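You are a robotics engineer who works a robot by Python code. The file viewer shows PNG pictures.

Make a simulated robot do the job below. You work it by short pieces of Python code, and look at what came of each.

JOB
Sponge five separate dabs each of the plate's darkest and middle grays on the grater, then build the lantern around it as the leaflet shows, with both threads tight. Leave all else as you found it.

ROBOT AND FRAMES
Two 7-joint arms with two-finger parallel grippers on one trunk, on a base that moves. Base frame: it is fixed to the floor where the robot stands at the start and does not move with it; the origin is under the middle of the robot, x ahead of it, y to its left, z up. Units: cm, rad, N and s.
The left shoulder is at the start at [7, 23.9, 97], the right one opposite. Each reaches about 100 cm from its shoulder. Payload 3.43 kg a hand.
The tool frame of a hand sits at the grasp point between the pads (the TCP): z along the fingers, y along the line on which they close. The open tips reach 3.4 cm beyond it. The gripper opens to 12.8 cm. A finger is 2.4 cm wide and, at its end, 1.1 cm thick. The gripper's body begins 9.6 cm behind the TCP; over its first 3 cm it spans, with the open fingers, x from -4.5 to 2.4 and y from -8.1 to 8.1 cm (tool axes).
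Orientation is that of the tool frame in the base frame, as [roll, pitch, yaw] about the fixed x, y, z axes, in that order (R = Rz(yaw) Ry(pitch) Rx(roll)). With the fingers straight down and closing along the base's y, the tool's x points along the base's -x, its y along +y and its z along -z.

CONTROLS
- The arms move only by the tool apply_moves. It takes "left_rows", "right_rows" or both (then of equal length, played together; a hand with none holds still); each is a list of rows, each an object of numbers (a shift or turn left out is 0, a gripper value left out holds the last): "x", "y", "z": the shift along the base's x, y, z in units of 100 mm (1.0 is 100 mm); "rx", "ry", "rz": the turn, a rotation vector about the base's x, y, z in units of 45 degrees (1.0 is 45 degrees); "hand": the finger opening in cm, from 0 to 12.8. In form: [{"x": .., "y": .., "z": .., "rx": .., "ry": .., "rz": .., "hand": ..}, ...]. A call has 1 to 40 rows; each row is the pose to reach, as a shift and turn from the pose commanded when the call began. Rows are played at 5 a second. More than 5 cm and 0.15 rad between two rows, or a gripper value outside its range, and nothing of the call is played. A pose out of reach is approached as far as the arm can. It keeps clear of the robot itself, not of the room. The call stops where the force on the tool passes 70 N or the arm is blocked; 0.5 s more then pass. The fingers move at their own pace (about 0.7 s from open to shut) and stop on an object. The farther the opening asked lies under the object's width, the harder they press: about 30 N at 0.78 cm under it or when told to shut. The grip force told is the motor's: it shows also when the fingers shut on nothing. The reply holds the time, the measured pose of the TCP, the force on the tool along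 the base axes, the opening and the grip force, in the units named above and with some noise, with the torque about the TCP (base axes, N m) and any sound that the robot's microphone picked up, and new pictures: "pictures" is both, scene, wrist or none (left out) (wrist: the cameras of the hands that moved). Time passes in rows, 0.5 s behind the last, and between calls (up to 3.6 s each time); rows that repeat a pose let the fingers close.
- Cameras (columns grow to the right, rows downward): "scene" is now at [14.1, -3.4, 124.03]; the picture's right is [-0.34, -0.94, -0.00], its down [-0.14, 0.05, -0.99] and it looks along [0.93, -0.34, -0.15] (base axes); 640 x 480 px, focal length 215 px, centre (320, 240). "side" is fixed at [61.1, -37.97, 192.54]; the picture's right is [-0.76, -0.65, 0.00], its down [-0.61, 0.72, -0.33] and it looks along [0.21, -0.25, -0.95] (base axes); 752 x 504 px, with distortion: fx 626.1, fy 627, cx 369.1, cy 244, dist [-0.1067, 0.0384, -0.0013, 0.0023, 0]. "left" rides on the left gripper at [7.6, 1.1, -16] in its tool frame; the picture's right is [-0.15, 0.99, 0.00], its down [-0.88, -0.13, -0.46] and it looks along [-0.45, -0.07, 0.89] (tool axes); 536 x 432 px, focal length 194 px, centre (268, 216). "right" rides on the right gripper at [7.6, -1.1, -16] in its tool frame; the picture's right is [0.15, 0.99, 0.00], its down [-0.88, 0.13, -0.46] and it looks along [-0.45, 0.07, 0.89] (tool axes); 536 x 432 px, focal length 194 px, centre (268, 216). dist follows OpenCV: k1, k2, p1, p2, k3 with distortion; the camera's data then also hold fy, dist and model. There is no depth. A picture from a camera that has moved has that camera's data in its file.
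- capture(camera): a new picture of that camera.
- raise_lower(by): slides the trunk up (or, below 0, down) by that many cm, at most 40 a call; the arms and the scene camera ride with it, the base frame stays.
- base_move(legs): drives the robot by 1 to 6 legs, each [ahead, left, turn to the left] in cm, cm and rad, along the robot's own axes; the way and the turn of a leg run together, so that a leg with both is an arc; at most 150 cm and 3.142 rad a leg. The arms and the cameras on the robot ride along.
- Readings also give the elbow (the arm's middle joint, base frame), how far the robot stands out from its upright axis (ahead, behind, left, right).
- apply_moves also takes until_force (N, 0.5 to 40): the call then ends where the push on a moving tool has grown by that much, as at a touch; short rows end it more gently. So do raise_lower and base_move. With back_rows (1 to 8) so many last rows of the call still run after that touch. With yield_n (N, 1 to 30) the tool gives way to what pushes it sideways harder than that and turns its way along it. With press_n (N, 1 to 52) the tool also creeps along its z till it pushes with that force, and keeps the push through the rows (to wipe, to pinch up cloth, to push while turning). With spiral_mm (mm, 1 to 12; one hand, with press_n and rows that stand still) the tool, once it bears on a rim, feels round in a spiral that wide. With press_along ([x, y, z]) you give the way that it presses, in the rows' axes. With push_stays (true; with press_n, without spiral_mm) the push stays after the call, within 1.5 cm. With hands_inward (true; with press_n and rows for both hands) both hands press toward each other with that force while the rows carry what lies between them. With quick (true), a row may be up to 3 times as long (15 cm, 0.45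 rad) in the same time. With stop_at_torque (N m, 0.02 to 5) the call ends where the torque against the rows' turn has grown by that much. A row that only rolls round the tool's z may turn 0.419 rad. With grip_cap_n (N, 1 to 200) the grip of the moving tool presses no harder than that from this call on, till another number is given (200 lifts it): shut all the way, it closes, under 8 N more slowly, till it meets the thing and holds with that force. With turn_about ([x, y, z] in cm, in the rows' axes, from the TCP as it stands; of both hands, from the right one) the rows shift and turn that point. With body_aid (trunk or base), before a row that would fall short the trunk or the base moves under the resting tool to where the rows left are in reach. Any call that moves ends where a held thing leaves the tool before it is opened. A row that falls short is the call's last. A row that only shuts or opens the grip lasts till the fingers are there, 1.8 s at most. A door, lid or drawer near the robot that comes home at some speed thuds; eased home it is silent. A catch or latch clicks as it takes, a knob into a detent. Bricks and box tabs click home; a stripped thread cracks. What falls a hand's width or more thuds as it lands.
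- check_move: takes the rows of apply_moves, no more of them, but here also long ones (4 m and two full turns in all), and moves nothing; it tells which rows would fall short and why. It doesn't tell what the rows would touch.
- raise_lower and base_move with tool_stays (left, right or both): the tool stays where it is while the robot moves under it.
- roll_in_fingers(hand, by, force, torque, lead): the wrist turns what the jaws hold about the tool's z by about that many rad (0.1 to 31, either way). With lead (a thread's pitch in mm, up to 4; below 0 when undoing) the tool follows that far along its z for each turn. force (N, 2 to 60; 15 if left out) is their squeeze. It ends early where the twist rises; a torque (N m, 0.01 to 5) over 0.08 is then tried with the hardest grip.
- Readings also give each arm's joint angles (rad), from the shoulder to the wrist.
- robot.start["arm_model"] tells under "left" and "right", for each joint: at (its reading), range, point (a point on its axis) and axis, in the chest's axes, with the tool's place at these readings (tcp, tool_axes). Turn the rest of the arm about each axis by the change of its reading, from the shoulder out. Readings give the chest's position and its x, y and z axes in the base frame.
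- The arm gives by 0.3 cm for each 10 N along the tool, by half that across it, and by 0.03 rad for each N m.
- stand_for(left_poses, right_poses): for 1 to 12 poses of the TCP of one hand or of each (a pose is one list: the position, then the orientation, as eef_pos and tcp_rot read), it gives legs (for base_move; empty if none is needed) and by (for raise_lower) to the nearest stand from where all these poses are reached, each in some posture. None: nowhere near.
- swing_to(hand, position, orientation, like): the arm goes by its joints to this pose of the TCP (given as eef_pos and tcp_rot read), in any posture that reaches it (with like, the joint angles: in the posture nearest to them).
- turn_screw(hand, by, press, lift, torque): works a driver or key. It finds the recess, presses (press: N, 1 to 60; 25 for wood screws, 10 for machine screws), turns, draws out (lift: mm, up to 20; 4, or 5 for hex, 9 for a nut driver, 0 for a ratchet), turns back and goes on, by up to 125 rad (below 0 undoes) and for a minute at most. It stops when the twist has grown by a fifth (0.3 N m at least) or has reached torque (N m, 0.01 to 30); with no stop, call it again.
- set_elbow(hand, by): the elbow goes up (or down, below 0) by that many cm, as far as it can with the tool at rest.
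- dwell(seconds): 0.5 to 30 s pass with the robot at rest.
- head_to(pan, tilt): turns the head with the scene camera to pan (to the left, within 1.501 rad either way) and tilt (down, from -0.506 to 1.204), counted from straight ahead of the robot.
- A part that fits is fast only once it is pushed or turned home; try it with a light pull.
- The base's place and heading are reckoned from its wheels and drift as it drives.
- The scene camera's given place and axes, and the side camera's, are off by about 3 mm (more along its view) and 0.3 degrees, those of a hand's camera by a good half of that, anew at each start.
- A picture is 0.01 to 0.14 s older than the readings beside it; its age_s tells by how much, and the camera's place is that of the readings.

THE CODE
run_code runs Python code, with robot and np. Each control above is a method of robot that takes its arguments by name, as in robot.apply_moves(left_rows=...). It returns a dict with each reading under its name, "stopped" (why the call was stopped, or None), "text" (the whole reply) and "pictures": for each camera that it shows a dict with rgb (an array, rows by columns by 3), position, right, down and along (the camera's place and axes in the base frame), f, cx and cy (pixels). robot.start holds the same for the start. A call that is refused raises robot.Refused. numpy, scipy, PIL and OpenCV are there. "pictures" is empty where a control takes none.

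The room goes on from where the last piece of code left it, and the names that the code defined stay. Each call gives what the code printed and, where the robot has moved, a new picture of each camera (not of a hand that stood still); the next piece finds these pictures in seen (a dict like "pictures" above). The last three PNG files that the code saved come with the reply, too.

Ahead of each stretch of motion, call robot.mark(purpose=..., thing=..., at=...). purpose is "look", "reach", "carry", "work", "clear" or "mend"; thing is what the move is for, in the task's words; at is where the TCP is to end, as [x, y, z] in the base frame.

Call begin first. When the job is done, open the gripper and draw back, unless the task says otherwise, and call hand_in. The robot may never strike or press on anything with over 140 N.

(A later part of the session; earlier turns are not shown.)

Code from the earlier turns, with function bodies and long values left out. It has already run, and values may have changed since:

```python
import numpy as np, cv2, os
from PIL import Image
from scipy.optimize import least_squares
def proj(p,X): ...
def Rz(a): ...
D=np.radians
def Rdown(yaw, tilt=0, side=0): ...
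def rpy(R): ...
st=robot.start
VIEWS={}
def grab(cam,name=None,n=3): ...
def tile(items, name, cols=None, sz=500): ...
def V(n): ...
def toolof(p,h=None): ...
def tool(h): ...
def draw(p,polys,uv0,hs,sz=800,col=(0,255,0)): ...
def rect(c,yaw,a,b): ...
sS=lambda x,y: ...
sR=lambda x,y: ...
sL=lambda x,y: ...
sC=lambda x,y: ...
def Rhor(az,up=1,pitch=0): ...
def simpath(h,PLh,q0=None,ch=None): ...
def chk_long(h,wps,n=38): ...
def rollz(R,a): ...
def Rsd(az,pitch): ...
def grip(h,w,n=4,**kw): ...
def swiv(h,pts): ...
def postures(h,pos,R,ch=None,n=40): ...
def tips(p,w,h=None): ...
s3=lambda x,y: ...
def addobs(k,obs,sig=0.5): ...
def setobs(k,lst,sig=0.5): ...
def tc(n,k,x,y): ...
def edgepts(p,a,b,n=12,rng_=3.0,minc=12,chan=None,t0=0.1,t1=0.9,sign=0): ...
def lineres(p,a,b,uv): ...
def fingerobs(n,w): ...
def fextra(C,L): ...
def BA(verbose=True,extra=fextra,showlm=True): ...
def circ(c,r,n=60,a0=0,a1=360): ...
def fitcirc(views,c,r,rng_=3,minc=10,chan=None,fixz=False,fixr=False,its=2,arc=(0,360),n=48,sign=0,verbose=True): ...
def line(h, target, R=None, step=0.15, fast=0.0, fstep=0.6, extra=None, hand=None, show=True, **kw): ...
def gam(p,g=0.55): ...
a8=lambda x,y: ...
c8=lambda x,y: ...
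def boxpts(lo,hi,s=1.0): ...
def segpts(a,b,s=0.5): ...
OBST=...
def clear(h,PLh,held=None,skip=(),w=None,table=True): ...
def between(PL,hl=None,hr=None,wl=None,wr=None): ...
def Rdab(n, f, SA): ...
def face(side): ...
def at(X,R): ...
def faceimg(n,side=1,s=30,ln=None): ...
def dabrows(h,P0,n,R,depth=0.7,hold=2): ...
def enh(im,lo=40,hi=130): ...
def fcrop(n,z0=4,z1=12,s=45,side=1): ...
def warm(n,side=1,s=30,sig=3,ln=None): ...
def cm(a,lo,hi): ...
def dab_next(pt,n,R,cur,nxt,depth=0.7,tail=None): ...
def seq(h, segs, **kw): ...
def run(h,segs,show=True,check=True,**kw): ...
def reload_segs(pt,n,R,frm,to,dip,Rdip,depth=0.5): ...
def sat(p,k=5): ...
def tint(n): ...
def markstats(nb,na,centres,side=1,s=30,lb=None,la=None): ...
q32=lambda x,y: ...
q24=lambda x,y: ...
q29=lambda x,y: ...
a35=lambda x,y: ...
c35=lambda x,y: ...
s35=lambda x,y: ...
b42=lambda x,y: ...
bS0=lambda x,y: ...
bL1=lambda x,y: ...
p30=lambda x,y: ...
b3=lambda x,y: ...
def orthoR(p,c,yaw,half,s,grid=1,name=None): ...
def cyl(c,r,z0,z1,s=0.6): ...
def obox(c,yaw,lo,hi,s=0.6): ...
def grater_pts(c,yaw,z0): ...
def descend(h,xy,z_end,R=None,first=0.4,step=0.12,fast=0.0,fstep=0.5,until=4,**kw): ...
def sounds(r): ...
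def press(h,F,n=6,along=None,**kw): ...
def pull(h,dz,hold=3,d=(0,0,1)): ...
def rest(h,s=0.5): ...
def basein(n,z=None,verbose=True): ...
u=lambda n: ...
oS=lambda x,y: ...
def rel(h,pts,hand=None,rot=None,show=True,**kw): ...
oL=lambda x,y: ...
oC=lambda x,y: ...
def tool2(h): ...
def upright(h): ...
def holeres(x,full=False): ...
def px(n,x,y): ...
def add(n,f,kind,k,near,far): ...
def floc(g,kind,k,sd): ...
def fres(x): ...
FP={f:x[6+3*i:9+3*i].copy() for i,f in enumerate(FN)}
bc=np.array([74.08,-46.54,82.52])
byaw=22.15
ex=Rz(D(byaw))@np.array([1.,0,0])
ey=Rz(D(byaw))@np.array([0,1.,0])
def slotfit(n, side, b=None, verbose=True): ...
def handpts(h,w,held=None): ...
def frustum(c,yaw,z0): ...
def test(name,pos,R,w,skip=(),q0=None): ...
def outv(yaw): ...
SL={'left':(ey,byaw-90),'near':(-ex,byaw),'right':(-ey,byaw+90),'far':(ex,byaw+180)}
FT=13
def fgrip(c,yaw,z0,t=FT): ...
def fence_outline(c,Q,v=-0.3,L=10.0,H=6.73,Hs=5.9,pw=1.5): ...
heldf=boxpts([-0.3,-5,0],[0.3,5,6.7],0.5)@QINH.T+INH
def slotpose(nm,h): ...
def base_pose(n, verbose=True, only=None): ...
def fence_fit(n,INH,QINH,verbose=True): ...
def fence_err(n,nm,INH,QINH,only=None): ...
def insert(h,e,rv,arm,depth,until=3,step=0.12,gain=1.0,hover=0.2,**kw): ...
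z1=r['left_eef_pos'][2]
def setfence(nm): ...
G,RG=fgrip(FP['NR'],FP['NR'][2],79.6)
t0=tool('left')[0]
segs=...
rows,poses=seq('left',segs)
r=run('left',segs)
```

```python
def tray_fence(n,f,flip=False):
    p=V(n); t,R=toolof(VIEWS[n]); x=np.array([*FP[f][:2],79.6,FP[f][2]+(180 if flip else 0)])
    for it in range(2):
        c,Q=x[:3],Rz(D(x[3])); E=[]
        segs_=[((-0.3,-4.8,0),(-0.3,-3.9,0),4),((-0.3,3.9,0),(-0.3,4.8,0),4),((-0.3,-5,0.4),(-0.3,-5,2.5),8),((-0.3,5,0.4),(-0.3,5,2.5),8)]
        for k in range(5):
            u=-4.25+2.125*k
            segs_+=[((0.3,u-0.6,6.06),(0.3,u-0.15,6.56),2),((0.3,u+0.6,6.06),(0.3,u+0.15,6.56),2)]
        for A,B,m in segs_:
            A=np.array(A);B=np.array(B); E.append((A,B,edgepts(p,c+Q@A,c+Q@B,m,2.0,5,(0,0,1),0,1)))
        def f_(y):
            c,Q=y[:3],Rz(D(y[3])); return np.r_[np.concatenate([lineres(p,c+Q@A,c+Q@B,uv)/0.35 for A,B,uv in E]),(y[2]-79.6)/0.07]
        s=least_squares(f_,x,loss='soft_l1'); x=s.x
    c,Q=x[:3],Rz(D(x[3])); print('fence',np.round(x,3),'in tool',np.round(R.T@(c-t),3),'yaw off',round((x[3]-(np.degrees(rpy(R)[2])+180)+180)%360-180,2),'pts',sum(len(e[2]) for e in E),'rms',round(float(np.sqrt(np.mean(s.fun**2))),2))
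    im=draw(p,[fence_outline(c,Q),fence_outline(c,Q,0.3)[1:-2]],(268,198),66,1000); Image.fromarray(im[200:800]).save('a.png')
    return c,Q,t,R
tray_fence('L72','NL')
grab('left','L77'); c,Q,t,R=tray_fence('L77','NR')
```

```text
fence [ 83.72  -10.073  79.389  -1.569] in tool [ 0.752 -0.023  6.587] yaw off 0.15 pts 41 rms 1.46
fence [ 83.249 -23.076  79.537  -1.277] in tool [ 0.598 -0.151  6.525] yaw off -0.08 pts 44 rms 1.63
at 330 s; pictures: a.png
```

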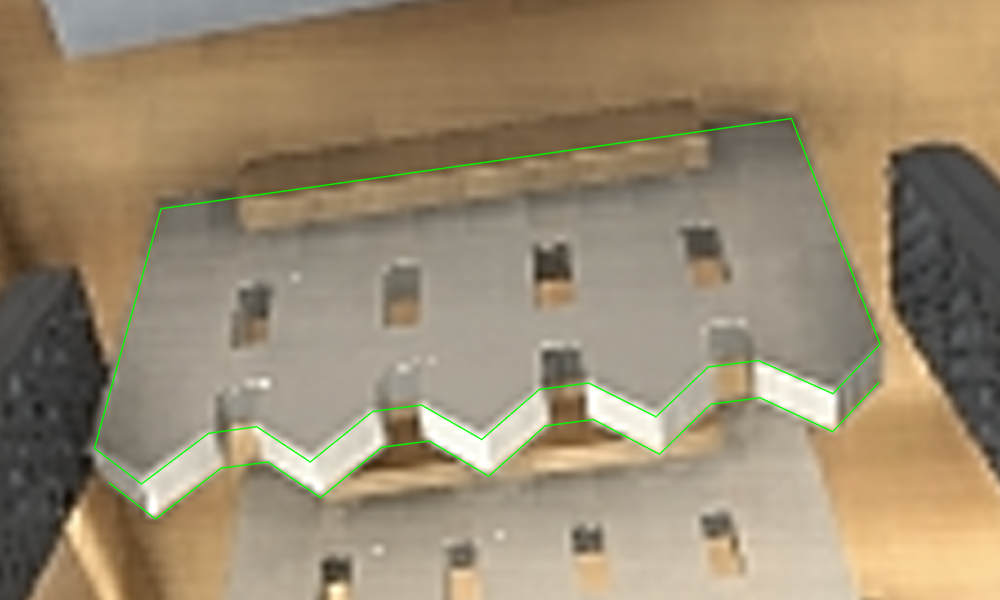

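```python
r=rel('left',[(0.15,-0.14,0)]*4,hand=[10.4,0,0,0])
grab('left','L78'); t,R=toolof(VIEWS['L78']); QINH=R.T@Q
INH=np.array([0.92,0,6.27])
if 9.5<r['left_width']<10.2:
    del OBST['fenceNR']
    P,RP=slotpose('near',0.5)
    segs=[([(t+np.array([0,0,8.6]),None,None,3.0),((69,-31,95),Rdown(3,FT),None,6.0),((63.5,-41,95),Rdown(12,FT),None,5.0),(P+np.array([0,0,5.3])-1.2*ex,RP,None,2.5),(P+np.array([0,0,1.8]),RP)],3.6,3),([(P,RP)],1.0,1),1]
    rows,poses=seq('left',segs); print(len(rows),clear('left',poses,heldf,w=9.9)); print(robot.check_move(left_rows=rows)['text']); print(between({'left':poses},heldf,wl=9.9))
    for q in poses: print(np.round(q[0],1),end=' ')
```

```text
rows 4 None | pos [82.4, -22.88, 85.97] [3.141, 0.22, 3.121] F [-1.5, 0.8, 1.9] M [0.0, 0.14, -0.02] w 9.9 g 30.2 []
18 {'fenceFR': (4.0, 1), 'fenceFL': (4.5, 1), 'base': (0.6, 16), 'roof': (1.8, 5), 'f_left': (0.6, 17), 'table': (1.6, 0), 'grater': (2.2, 9), 'welcome': (7.6, 17)}
left hand would fall short: row 9, 10 (row 9: joint 4 at its end (1 is at the shoulder); short by 3.4 cm and 0.035 rad; another posture of the arm reaches the last pose; with body_aid the robot looks for a place from which the rows are in reach)
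(20.0, 16)
[ 82.4 -22.9  87.1] [ 82.4 -22.9  89.5] [ 82.2 -23.   93. ] [ 79.8 -24.5  94.6] [ 76.7 -26.3  94.7] [ 73.7 -28.1  94.8] [ 70.9 -30.2  94.9] [ 68.4 -32.8  95. ] [ 66.4 -35.7  95. ] [ 64.9 -38.8  95. ] [ 64.4 -42.3  94.9] [ 65.  -45.8  94.8] [ 66.1 -49.   94.3] [ 67.  -49.4  92.2] [ 67.3 -49.3  91.1] [ 67.3 -49.3  90.2] [ 67.3 -49.3  89.3] [ 67.3 -49.3  89.3]
at 331 s; pictures: scene, left, side
```

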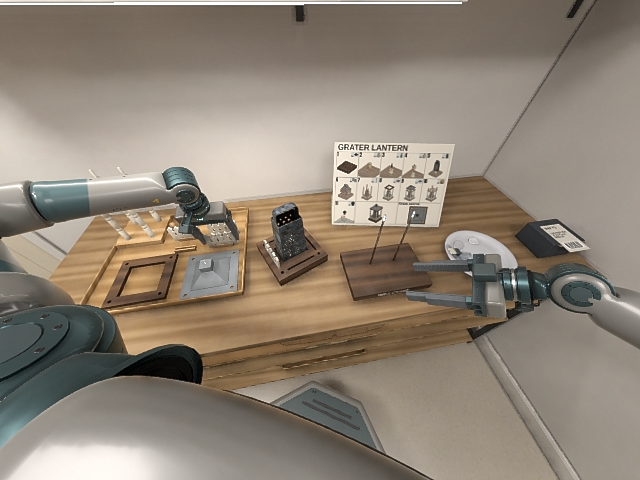

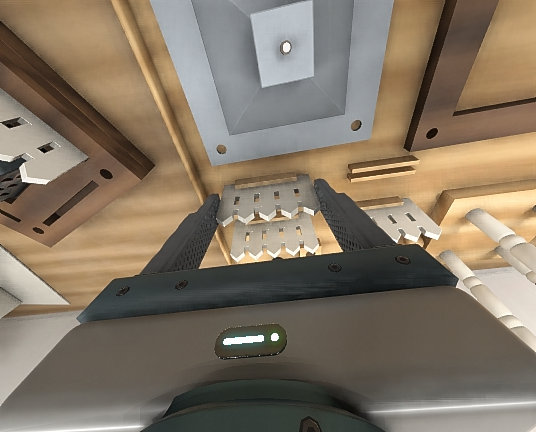

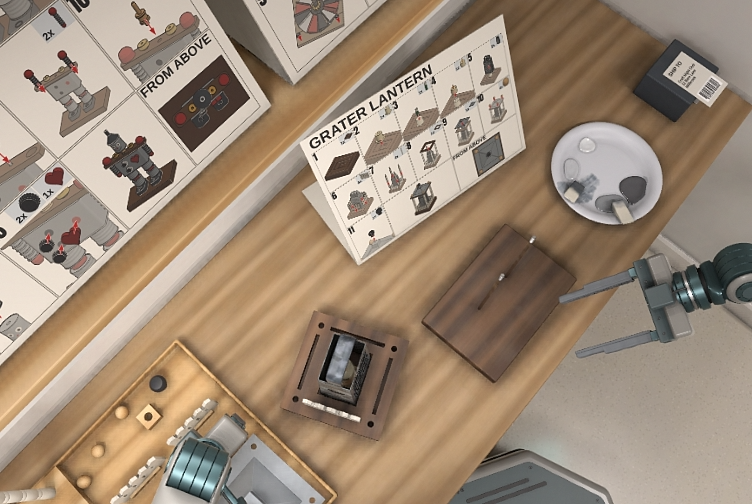

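```python
segs=[([(t+np.array([0,0,9]),None,None,3.0),((71,-32,95.4),Rdown(6,3),None,5.0),((66.3,-41,95.4),Rdown(16,4),None,4.0),(P+np.array([0,0,5.5])-0.8*ex,Rdown(byaw,FT-2),None,2.5),(P+np.array([0,0,1.8]),RP)],3.6,3),([(P,RP)],1.0,1),1]
rows,poses=seq('left',segs); print(len(rows),clear('left',poses,heldf,w=9.9)); c_=robot.check_move(left_rows=rows)['text']; print(c_)
Pf,_=slotpose('near',-1.8); print(clear('left',[(Pf,RP,9.9)]),clear('left',[(Pf,RP,10.6)]))
if 'every row' in c_:
    robot.mark(purpose='carry',thing='fence',at=list(P))
    r=run('left',segs)
```

```text
18 {'fenceFR': (4.0, 1), 'fenceFL': (4.5, 1), 'base': (0.6, 16), 'roof': (2.2, 0), 'f_left': (0.6, 17), 'table': (1.6, 0), 'grater': (0.2, 9), 'welcome': (7.6, 17)}
every row is in reach
{'welcome': (6.7, 0), 'base': (1.1, 0), 'grater': (2.4, 0), 'f_left': (0.6, 0), 'table': (4.3, 0)} {'welcome': (6.3, 0), 'base': (1.1, 0), 'grater': (2.5, 0), 'f_left': (0.4, 0), 'table': (4.3, 0)}
rows 18
t 336.1 stopped: None
  left [ 67.5  -49.49  89.32] [-3.141  0.227 -2.759] F [0.1, -0.2, -0.6] M [0.02, -0.02, 0.0] w 9.9 g 30.0 
     q [1.408, 0.757, -1.58, 2.26, -1.888, 1.726, -0.705] elb [75.17, -19.88, 113.69]
  extra {"left joints allow a turn about the tool's z of": [2.269, -3.84]}
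   tool [ 67.496 -49.361  89.233]
at 336 s; pictures: scene, left, side
```

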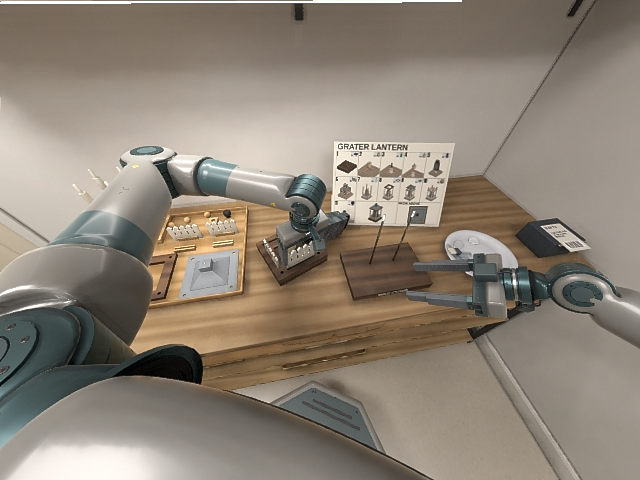

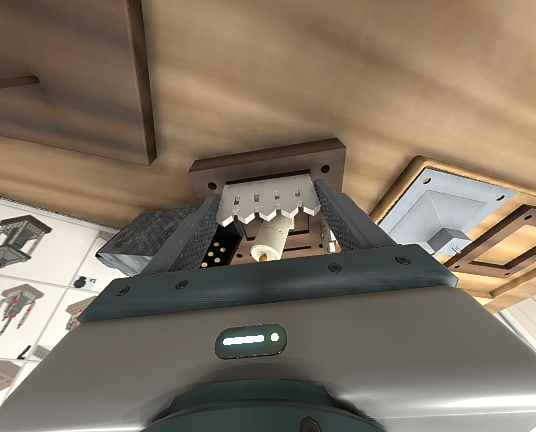

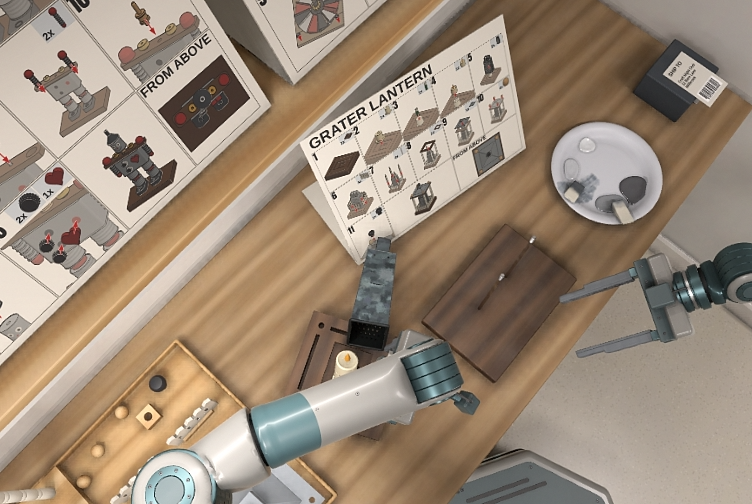

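```python
print(r['text'])
for c_,n in [('left','L79'),('side','S79'),('scene','C79'),('right','R79')]: grab(c_,n)
Image.fromarray(cv2.resize(VIEWS['S79']['rgb'][180:450,260:520],None,fx=5,fy=5,interpolation=cv2.INTER_CUBIC)).save('a.png')
Image.fromarray(cv2.resize(VIEWS['L79']['rgb'][120:330,0:400],None,fx=4,fy=4,interpolation=cv2.INTER_CUBIC)).save('b.png')
A=cv2.resize(VIEWS['R79']['rgb'][110:270,130:340][::-1,::-1],None,fx=5,fy=5,interpolation=cv2.INTER_CUBIC)
B=cv2.resize(VIEWS['C79']['rgb'][140:300,250:400],None,fx=5,fy=5,interpolation=cv2.INTER_CUBIC)
Image.fromarray(np.hstack([A,B])).save('c.png')
```

```text
clock: 336.1
left_eef_pos: [67.5, -49.49, 89.32]
left_tcp_rot: [-3.141, 0.227, -2.759]
left_wrist_force: [0.1, -0.2, -0.6]
left_moment: [0.02, -0.02, 0.0]
left_width: 9.9
left_grip_force: 30.0
left_joint angles: [1.408, 0.757, -1.58, 2.26, -1.888, 1.726, -0.705]
left_elbow: [75.17, -19.88, 113.69]
right_eef_pos: [47.94, -77.22, 94.22]
right_tcp_rot: [-3.14, 0.988, -2.233]
right_wrist_force: [0.5, 0.2, -1.3]
right_moment: [-0.02, 0.0, -0.03]
right_width: 8.07
right_grip_force: 0.0
right_joint angles: [1.021, 1.084, -1.258, 2.234, 1.745, -0.682, -0.593]
right_elbow: [4.97, -107.69, 107.77]
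left joints allow a turn about the tool's z of: [2.269, -3.84]
trunk travel left (down, up): [-67.2, 26.8]
robot x, y, heading: [14.28, -41.74, -0.559]
stands out: [54.9, 29.9, 57.8, 68.0]
chest position: [14.65, -42.17, 119.1]
chest axes: [[0.8468, -0.5318, -0.0035], [0.5318, 0.8468, 0.0004], [0.0028, -0.0022, 1.0]]
head pan, tilt: [0.353, 0.85]
at 336 s; pictures: a.png, b.png, c.png
```

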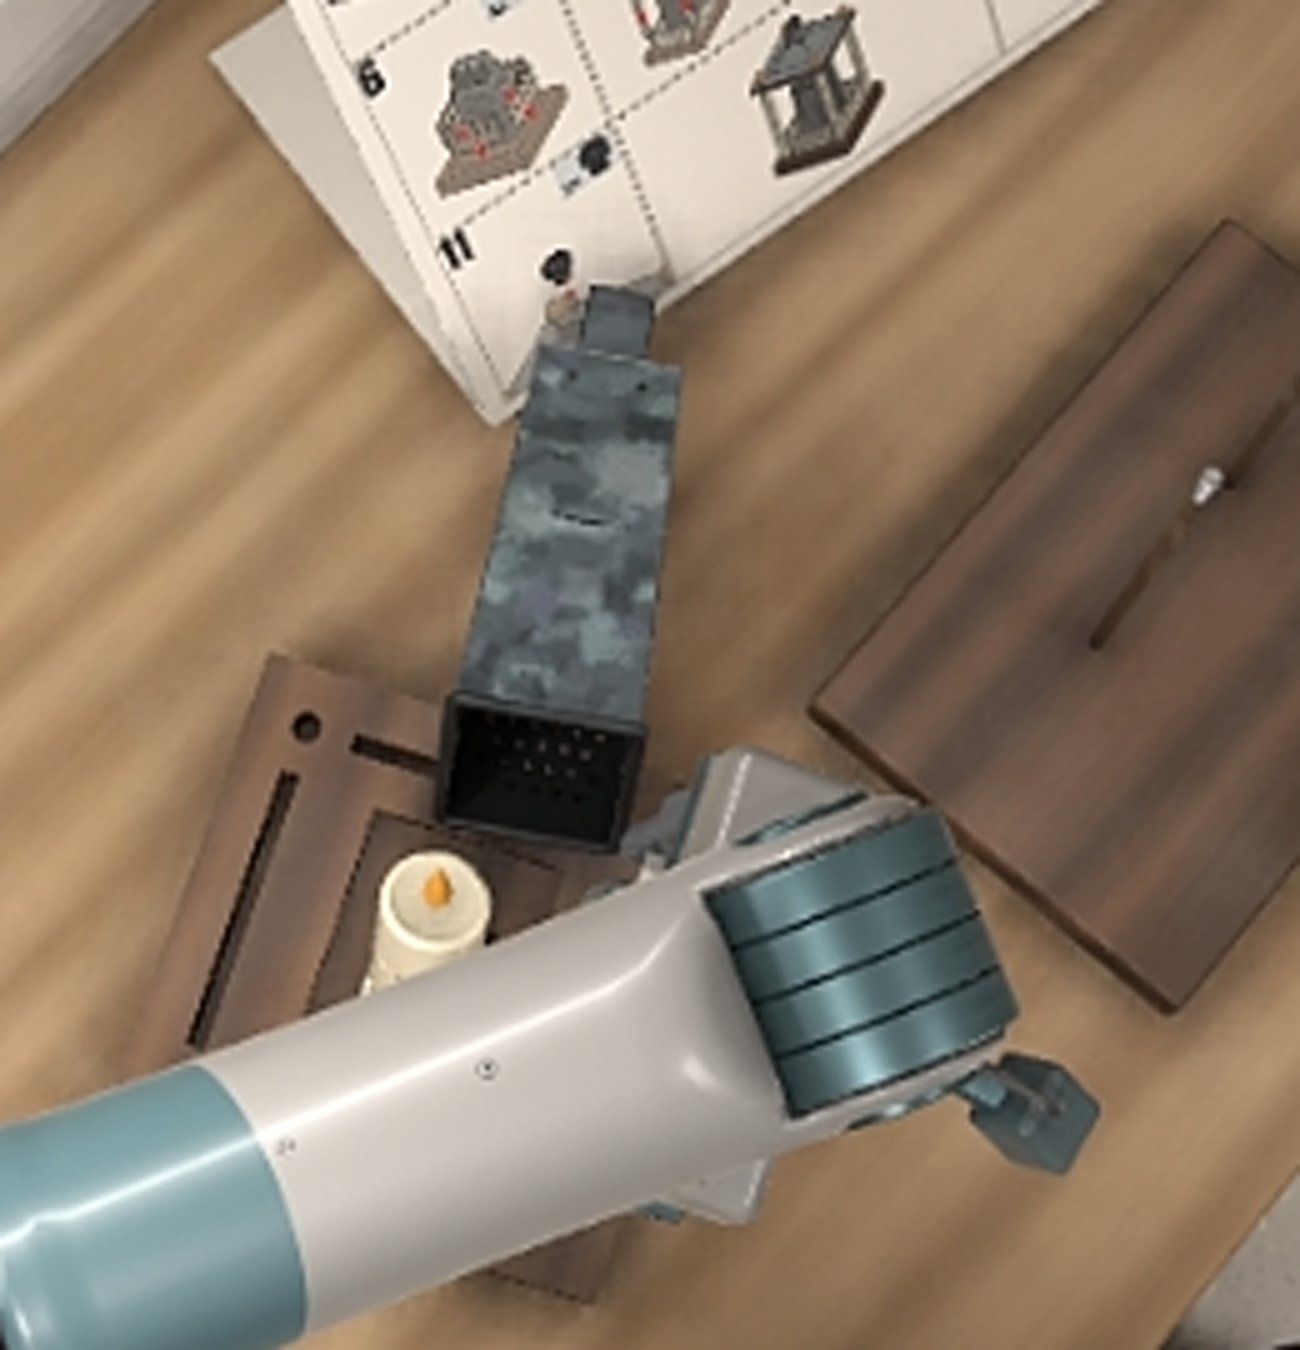

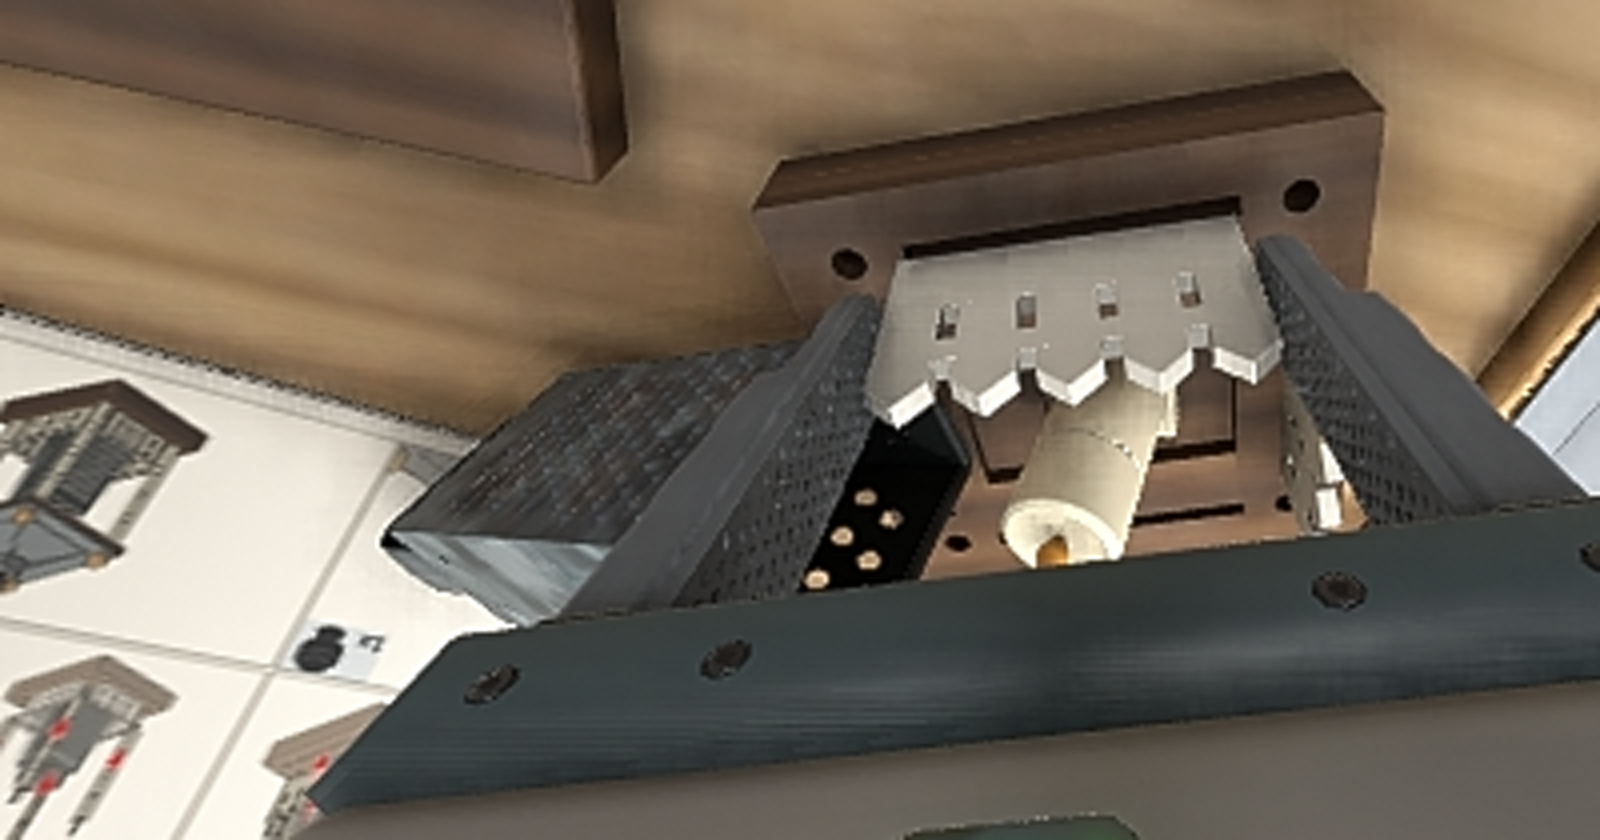

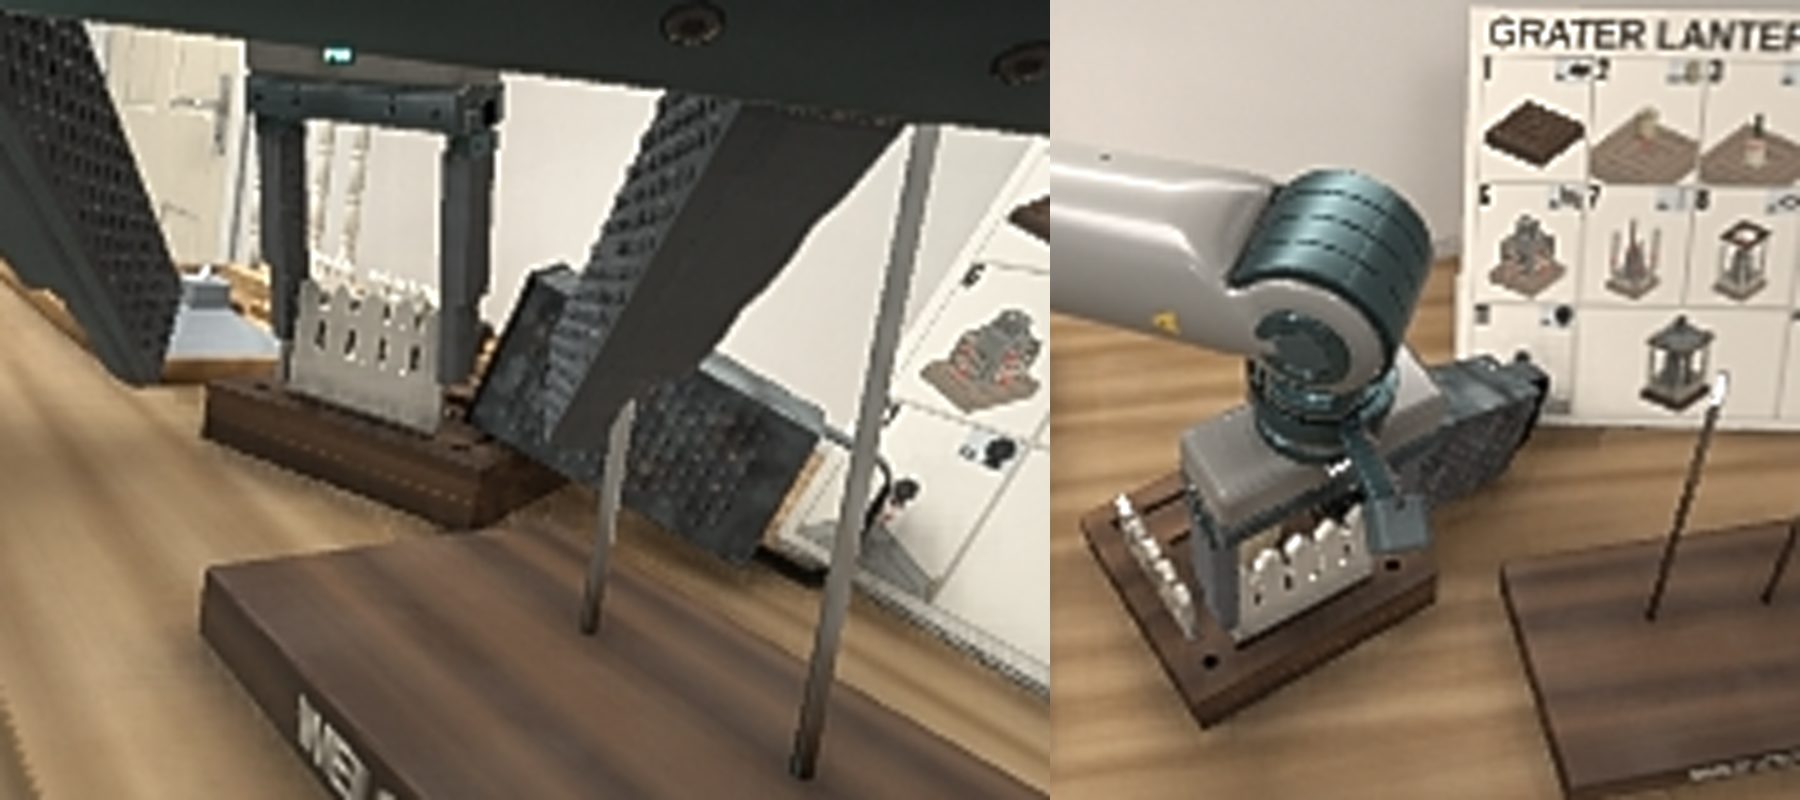

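```python
a=VIEWS['S72']['rgb'].astype(float); b=VIEWS['S79']['rgb'].astype(float)
def shift(a,b,y0,y1,x0,x1):
    A=a[y0:y1,x0:x1].mean(2).astype(np.float32); B=b[y0:y1,x0:x1].mean(2).astype(np.float32)
    w=cv2.createHanningWindow((x1-x0,y1-y0),cv2.CV_32F); return np.round(cv2.phaseCorrelate(A,B,w)[0],2)
print('leaflet shift px',shift(a,b,120,220,310,420),shift(a,b,30,150,430,520),'welcome',shift(a,b,220,340,470,580))
e,rv,arm=fence_err('L79','near',INH,QINH,only=('bN','bR'))
p=V('L79'); cf,Qf=fence_fit('L79',INH,QINH,False)
im=draw(p,[fence_outline(cf,Qf),fence_outline(cf,Qf,0.3)[1:-2]],(268,190),66,1400); Image.fromarray(im[300:1150]).save('a.png')
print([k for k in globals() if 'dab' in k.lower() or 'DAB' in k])
```

```text
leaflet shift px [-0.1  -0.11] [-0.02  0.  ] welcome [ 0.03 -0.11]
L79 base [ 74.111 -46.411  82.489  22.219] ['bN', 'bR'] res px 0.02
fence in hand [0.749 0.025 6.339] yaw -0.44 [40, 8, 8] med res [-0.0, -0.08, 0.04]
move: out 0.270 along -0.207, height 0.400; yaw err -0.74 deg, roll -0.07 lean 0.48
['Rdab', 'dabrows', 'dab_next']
at 336 s; pictures: a.png
```

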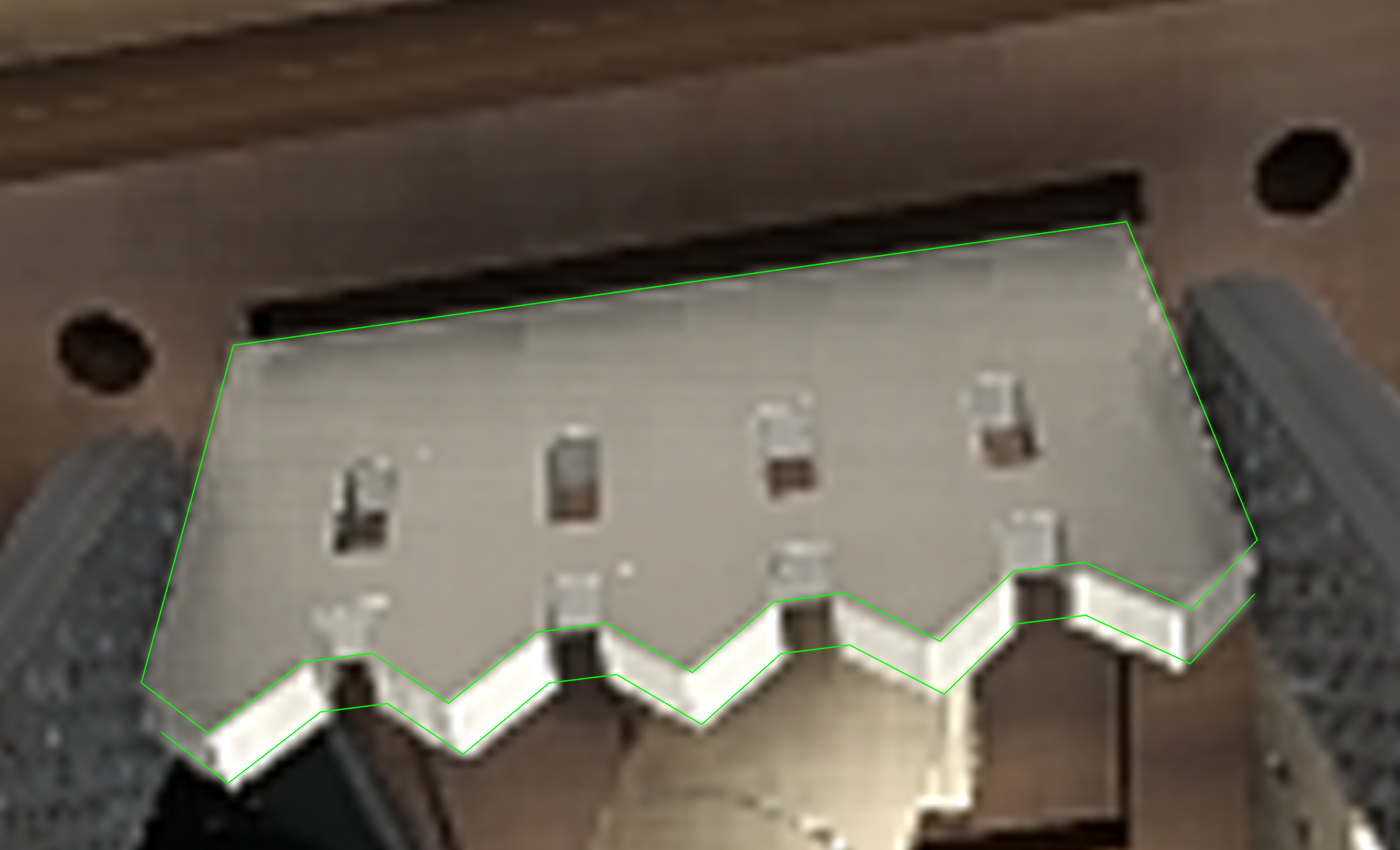

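```python
robot.mark(purpose='carry',thing='fence',at=[67.2,-49.4,87.15])
z_h=st['left_eef_pos'][2]
r=insert('left',e,rv,arm,2.2,until=3.5,step=0.14); print('sank below rim',z_h+e[2]-r['left_eef_pos'][2])
grab('left','L80'); p=V('L80')
Image.fromarray(tile([(p,(268,190),66)],None,1,1400)[300:1150]).save('b.png')
```

```text
rows 19 stopped in row 7 (left hand): the force  | pos [66.96, -49.25, 88.86] [-3.14, 0.227, -2.742] F [0.2, -0.4, 0.0] M [-0.02, 0.05, 0.0] w 9.9 g 29.6 []
sank below rim 0.06044109125420505
at 338 s; pictures: scene, left, side, b.png
```

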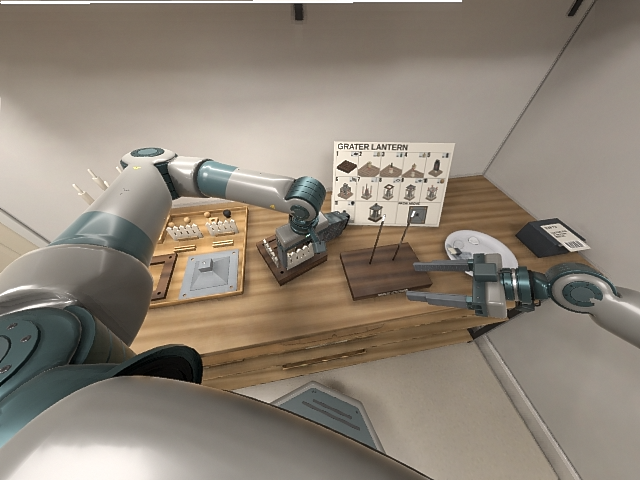

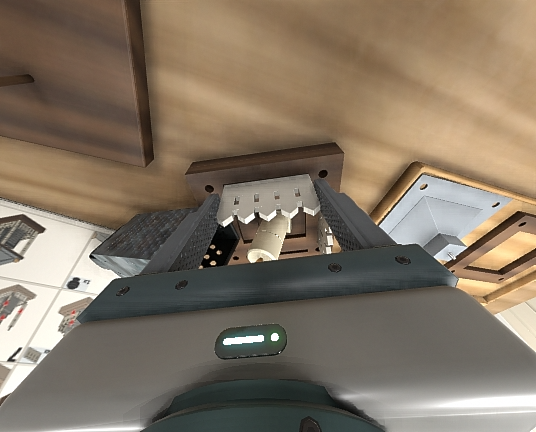

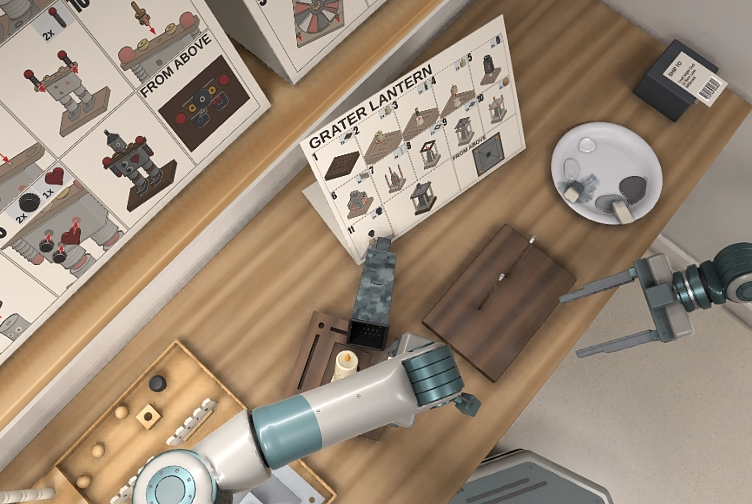

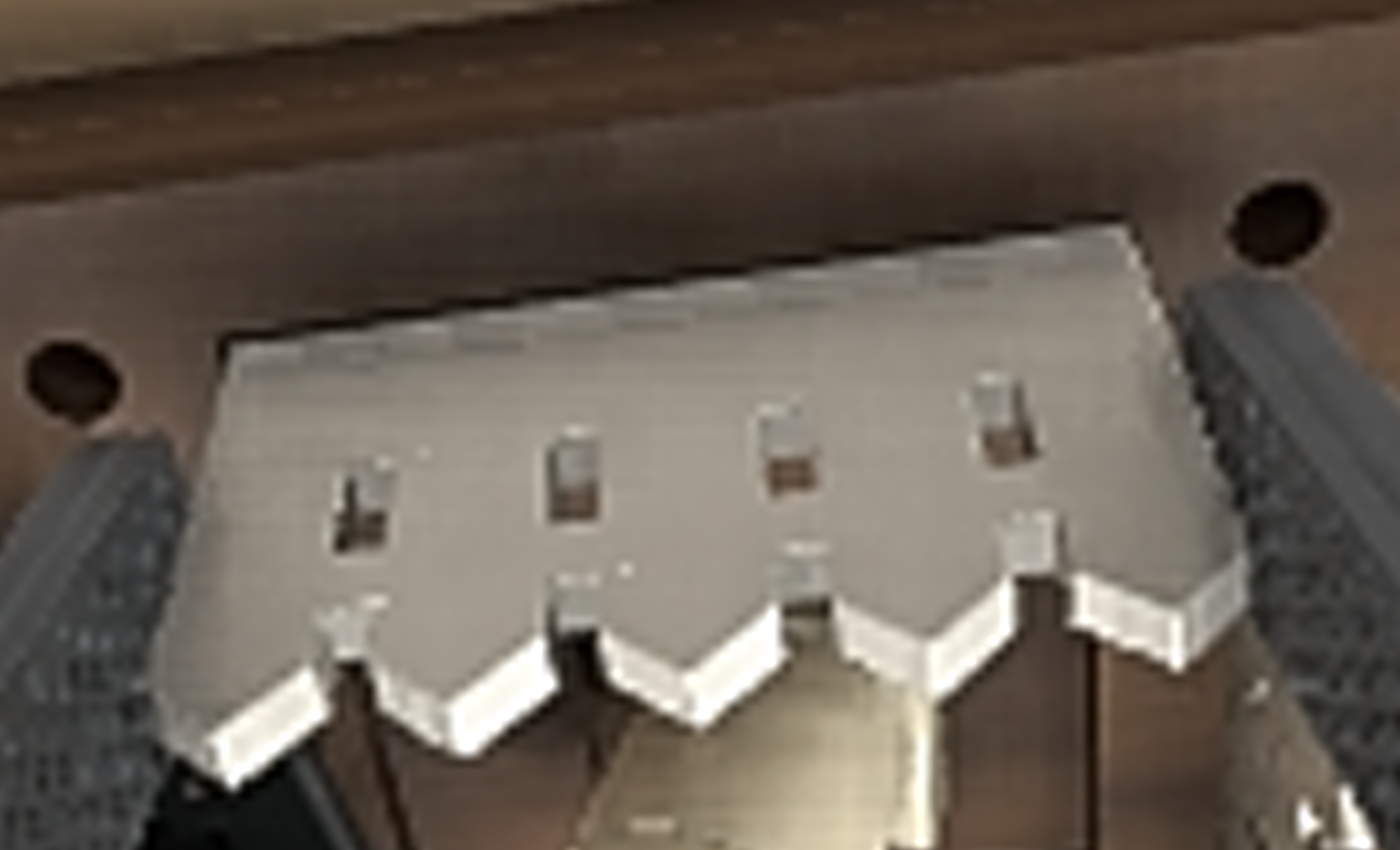

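```python
INH2=np.array([0.75,0.02,6.34])
e,rv,arm=fence_err('L80','near',INH2,QINH,only=('bN','bR'))
```

```text
L80 base [ 74.135 -46.58   82.527  22.048] ['bN', 'bR'] res px 0.01
fence in hand [0.73  0.019 6.357] yaw -0.39 [40, 8, 8] med res [-0.01, -0.01, -0.0]
move: out 0.042 along 0.125, height 0.039; yaw err 0.45 deg, roll 0.03 lean 0.42
at 338 s; pictures: none, as the robot has not moved
```

```python
def reinsert(h,e,rv,arm,depth,gain=0.85,until=3.5,step=0.14,lift=0.1):
    rv=np.array([0,0,rv[2]])*gain
    d=np.array([e[0],e[1],0])*gain-np.cross(rv,arm)
    zs=[lift,lift]+list(np.arange(lift-step,-depth-1e-6,-step))
    return rel(h,[d+np.array([0,0,z]) for z in zs],rot=rv,until_force=until)
z_r=st['left_eef_pos'][2]
r=reinsert('left',e,rv,arm,2.2); print('sank',z_r-r['left_eef_pos'][2])
grab('left','L81')
if z_r-r['left_eef_pos'][2]<0.5: e,rv,arm=fence_err('L81','near',INH2,QINH,only=('bN','bR'))
Image.fromarray(tile([(V('L81'),(268,190),66)],None,1,1400)[300:1150]).save('b.png')
```

```text
rows 18 stopped in row 18 (left hand): the force | pos [67.19, -49.39, 87.14] [-3.14, 0.225, -2.751] F [-1.1, -0.2, 0.3] M [0.0, 0.06, 0.04] w 9.9 g 30.0 []
sank 1.7199999999999989
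at 342 s; pictures: scene, left, side, b.png
```

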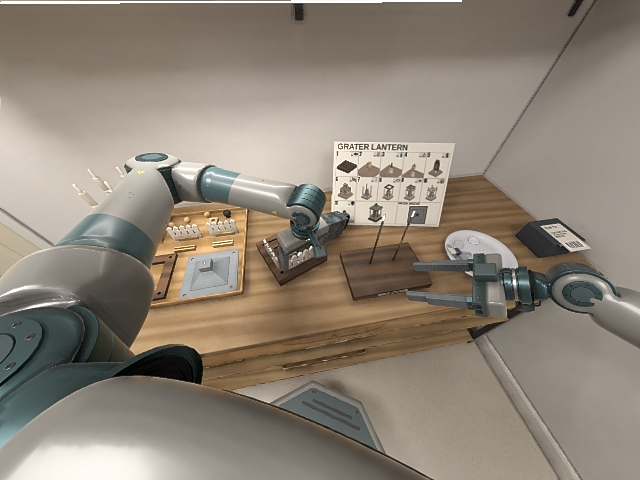

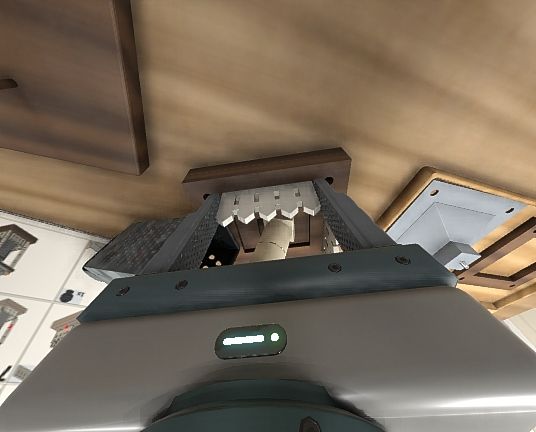

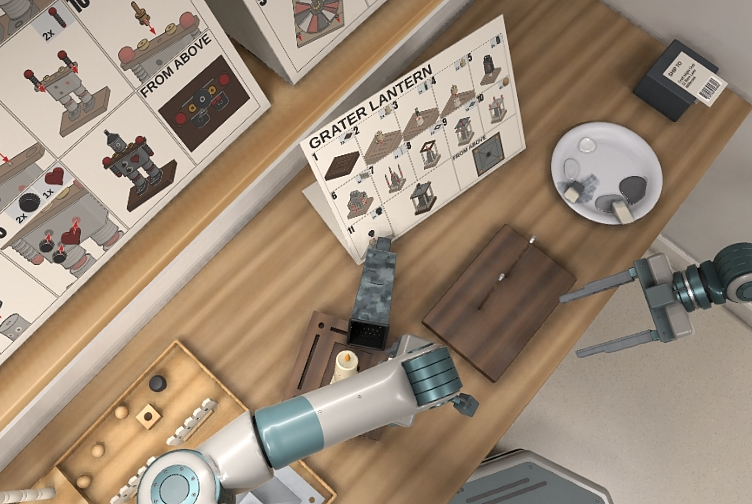

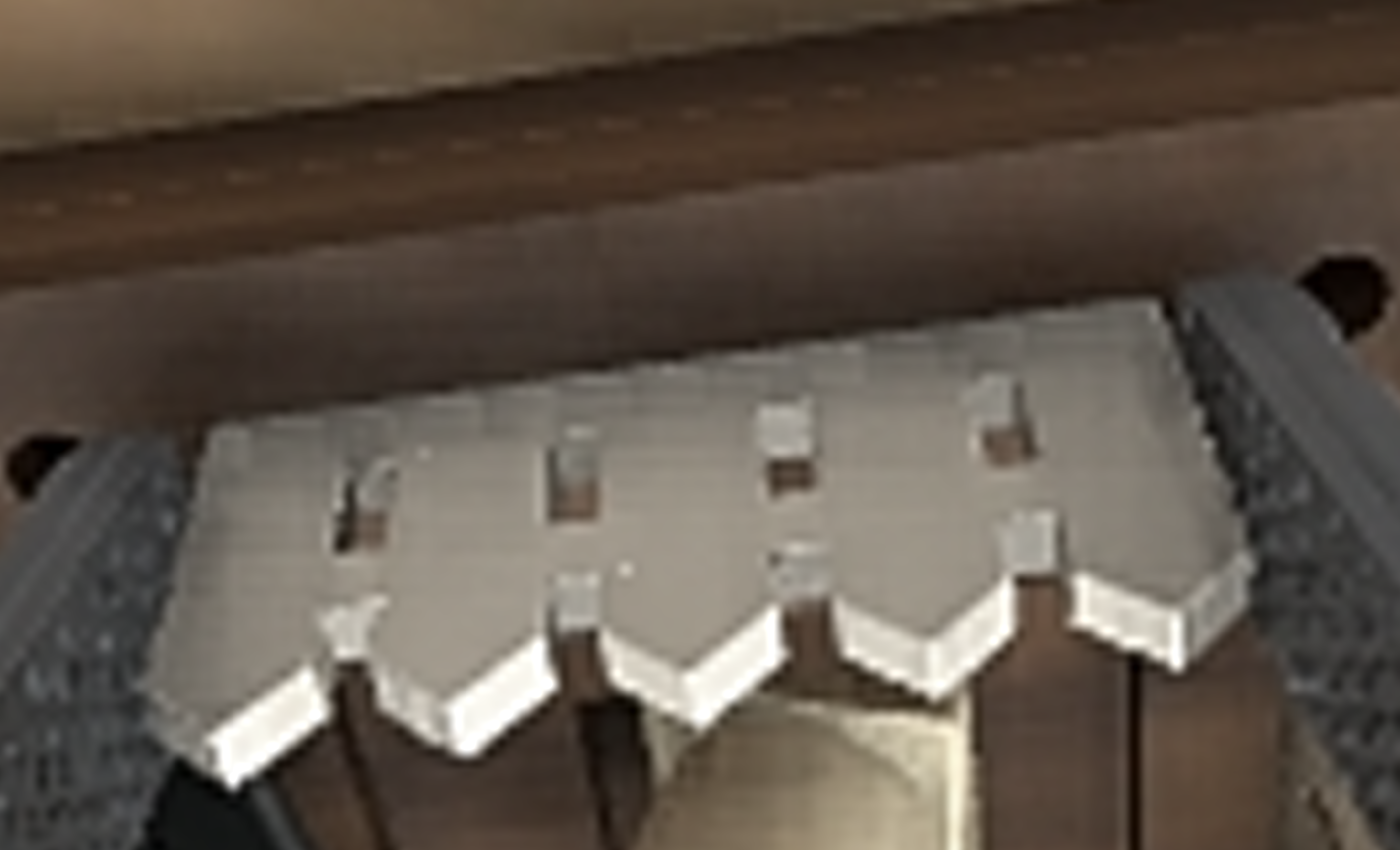

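```python
setfence('near'); del OBST['grater']
grab('side','S81'); grab('right','R81'); grab('scene','C81')
X=np.array([75,-48,86.])
U={n:proj(V(n),X) for n in ['S81','L79','L80','L81']}
tile([(V('S81'),U['S81'],32),(V('L79'),U['L79'],36),(V('L80'),U['L80'],36),(V('L81'),U['L81'],36)],'a.png',2,700)
X2=np.array([80,-60,85.])
U2={n:proj(V(n),X2) for n in ['S81','L79','R81','C81']}
tile([(gam(V('S81'),0.7),U2['S81'],64),(gam(V('L79'),0.7),U2['L79'],80),(gam(V('R81'),0.7),U2['R81'],44),(gam(V('C81'),0.7),U2['C81'],32)],'b.png',2,800)
```

```text
at 342 s; pictures: a.png, b.png
```

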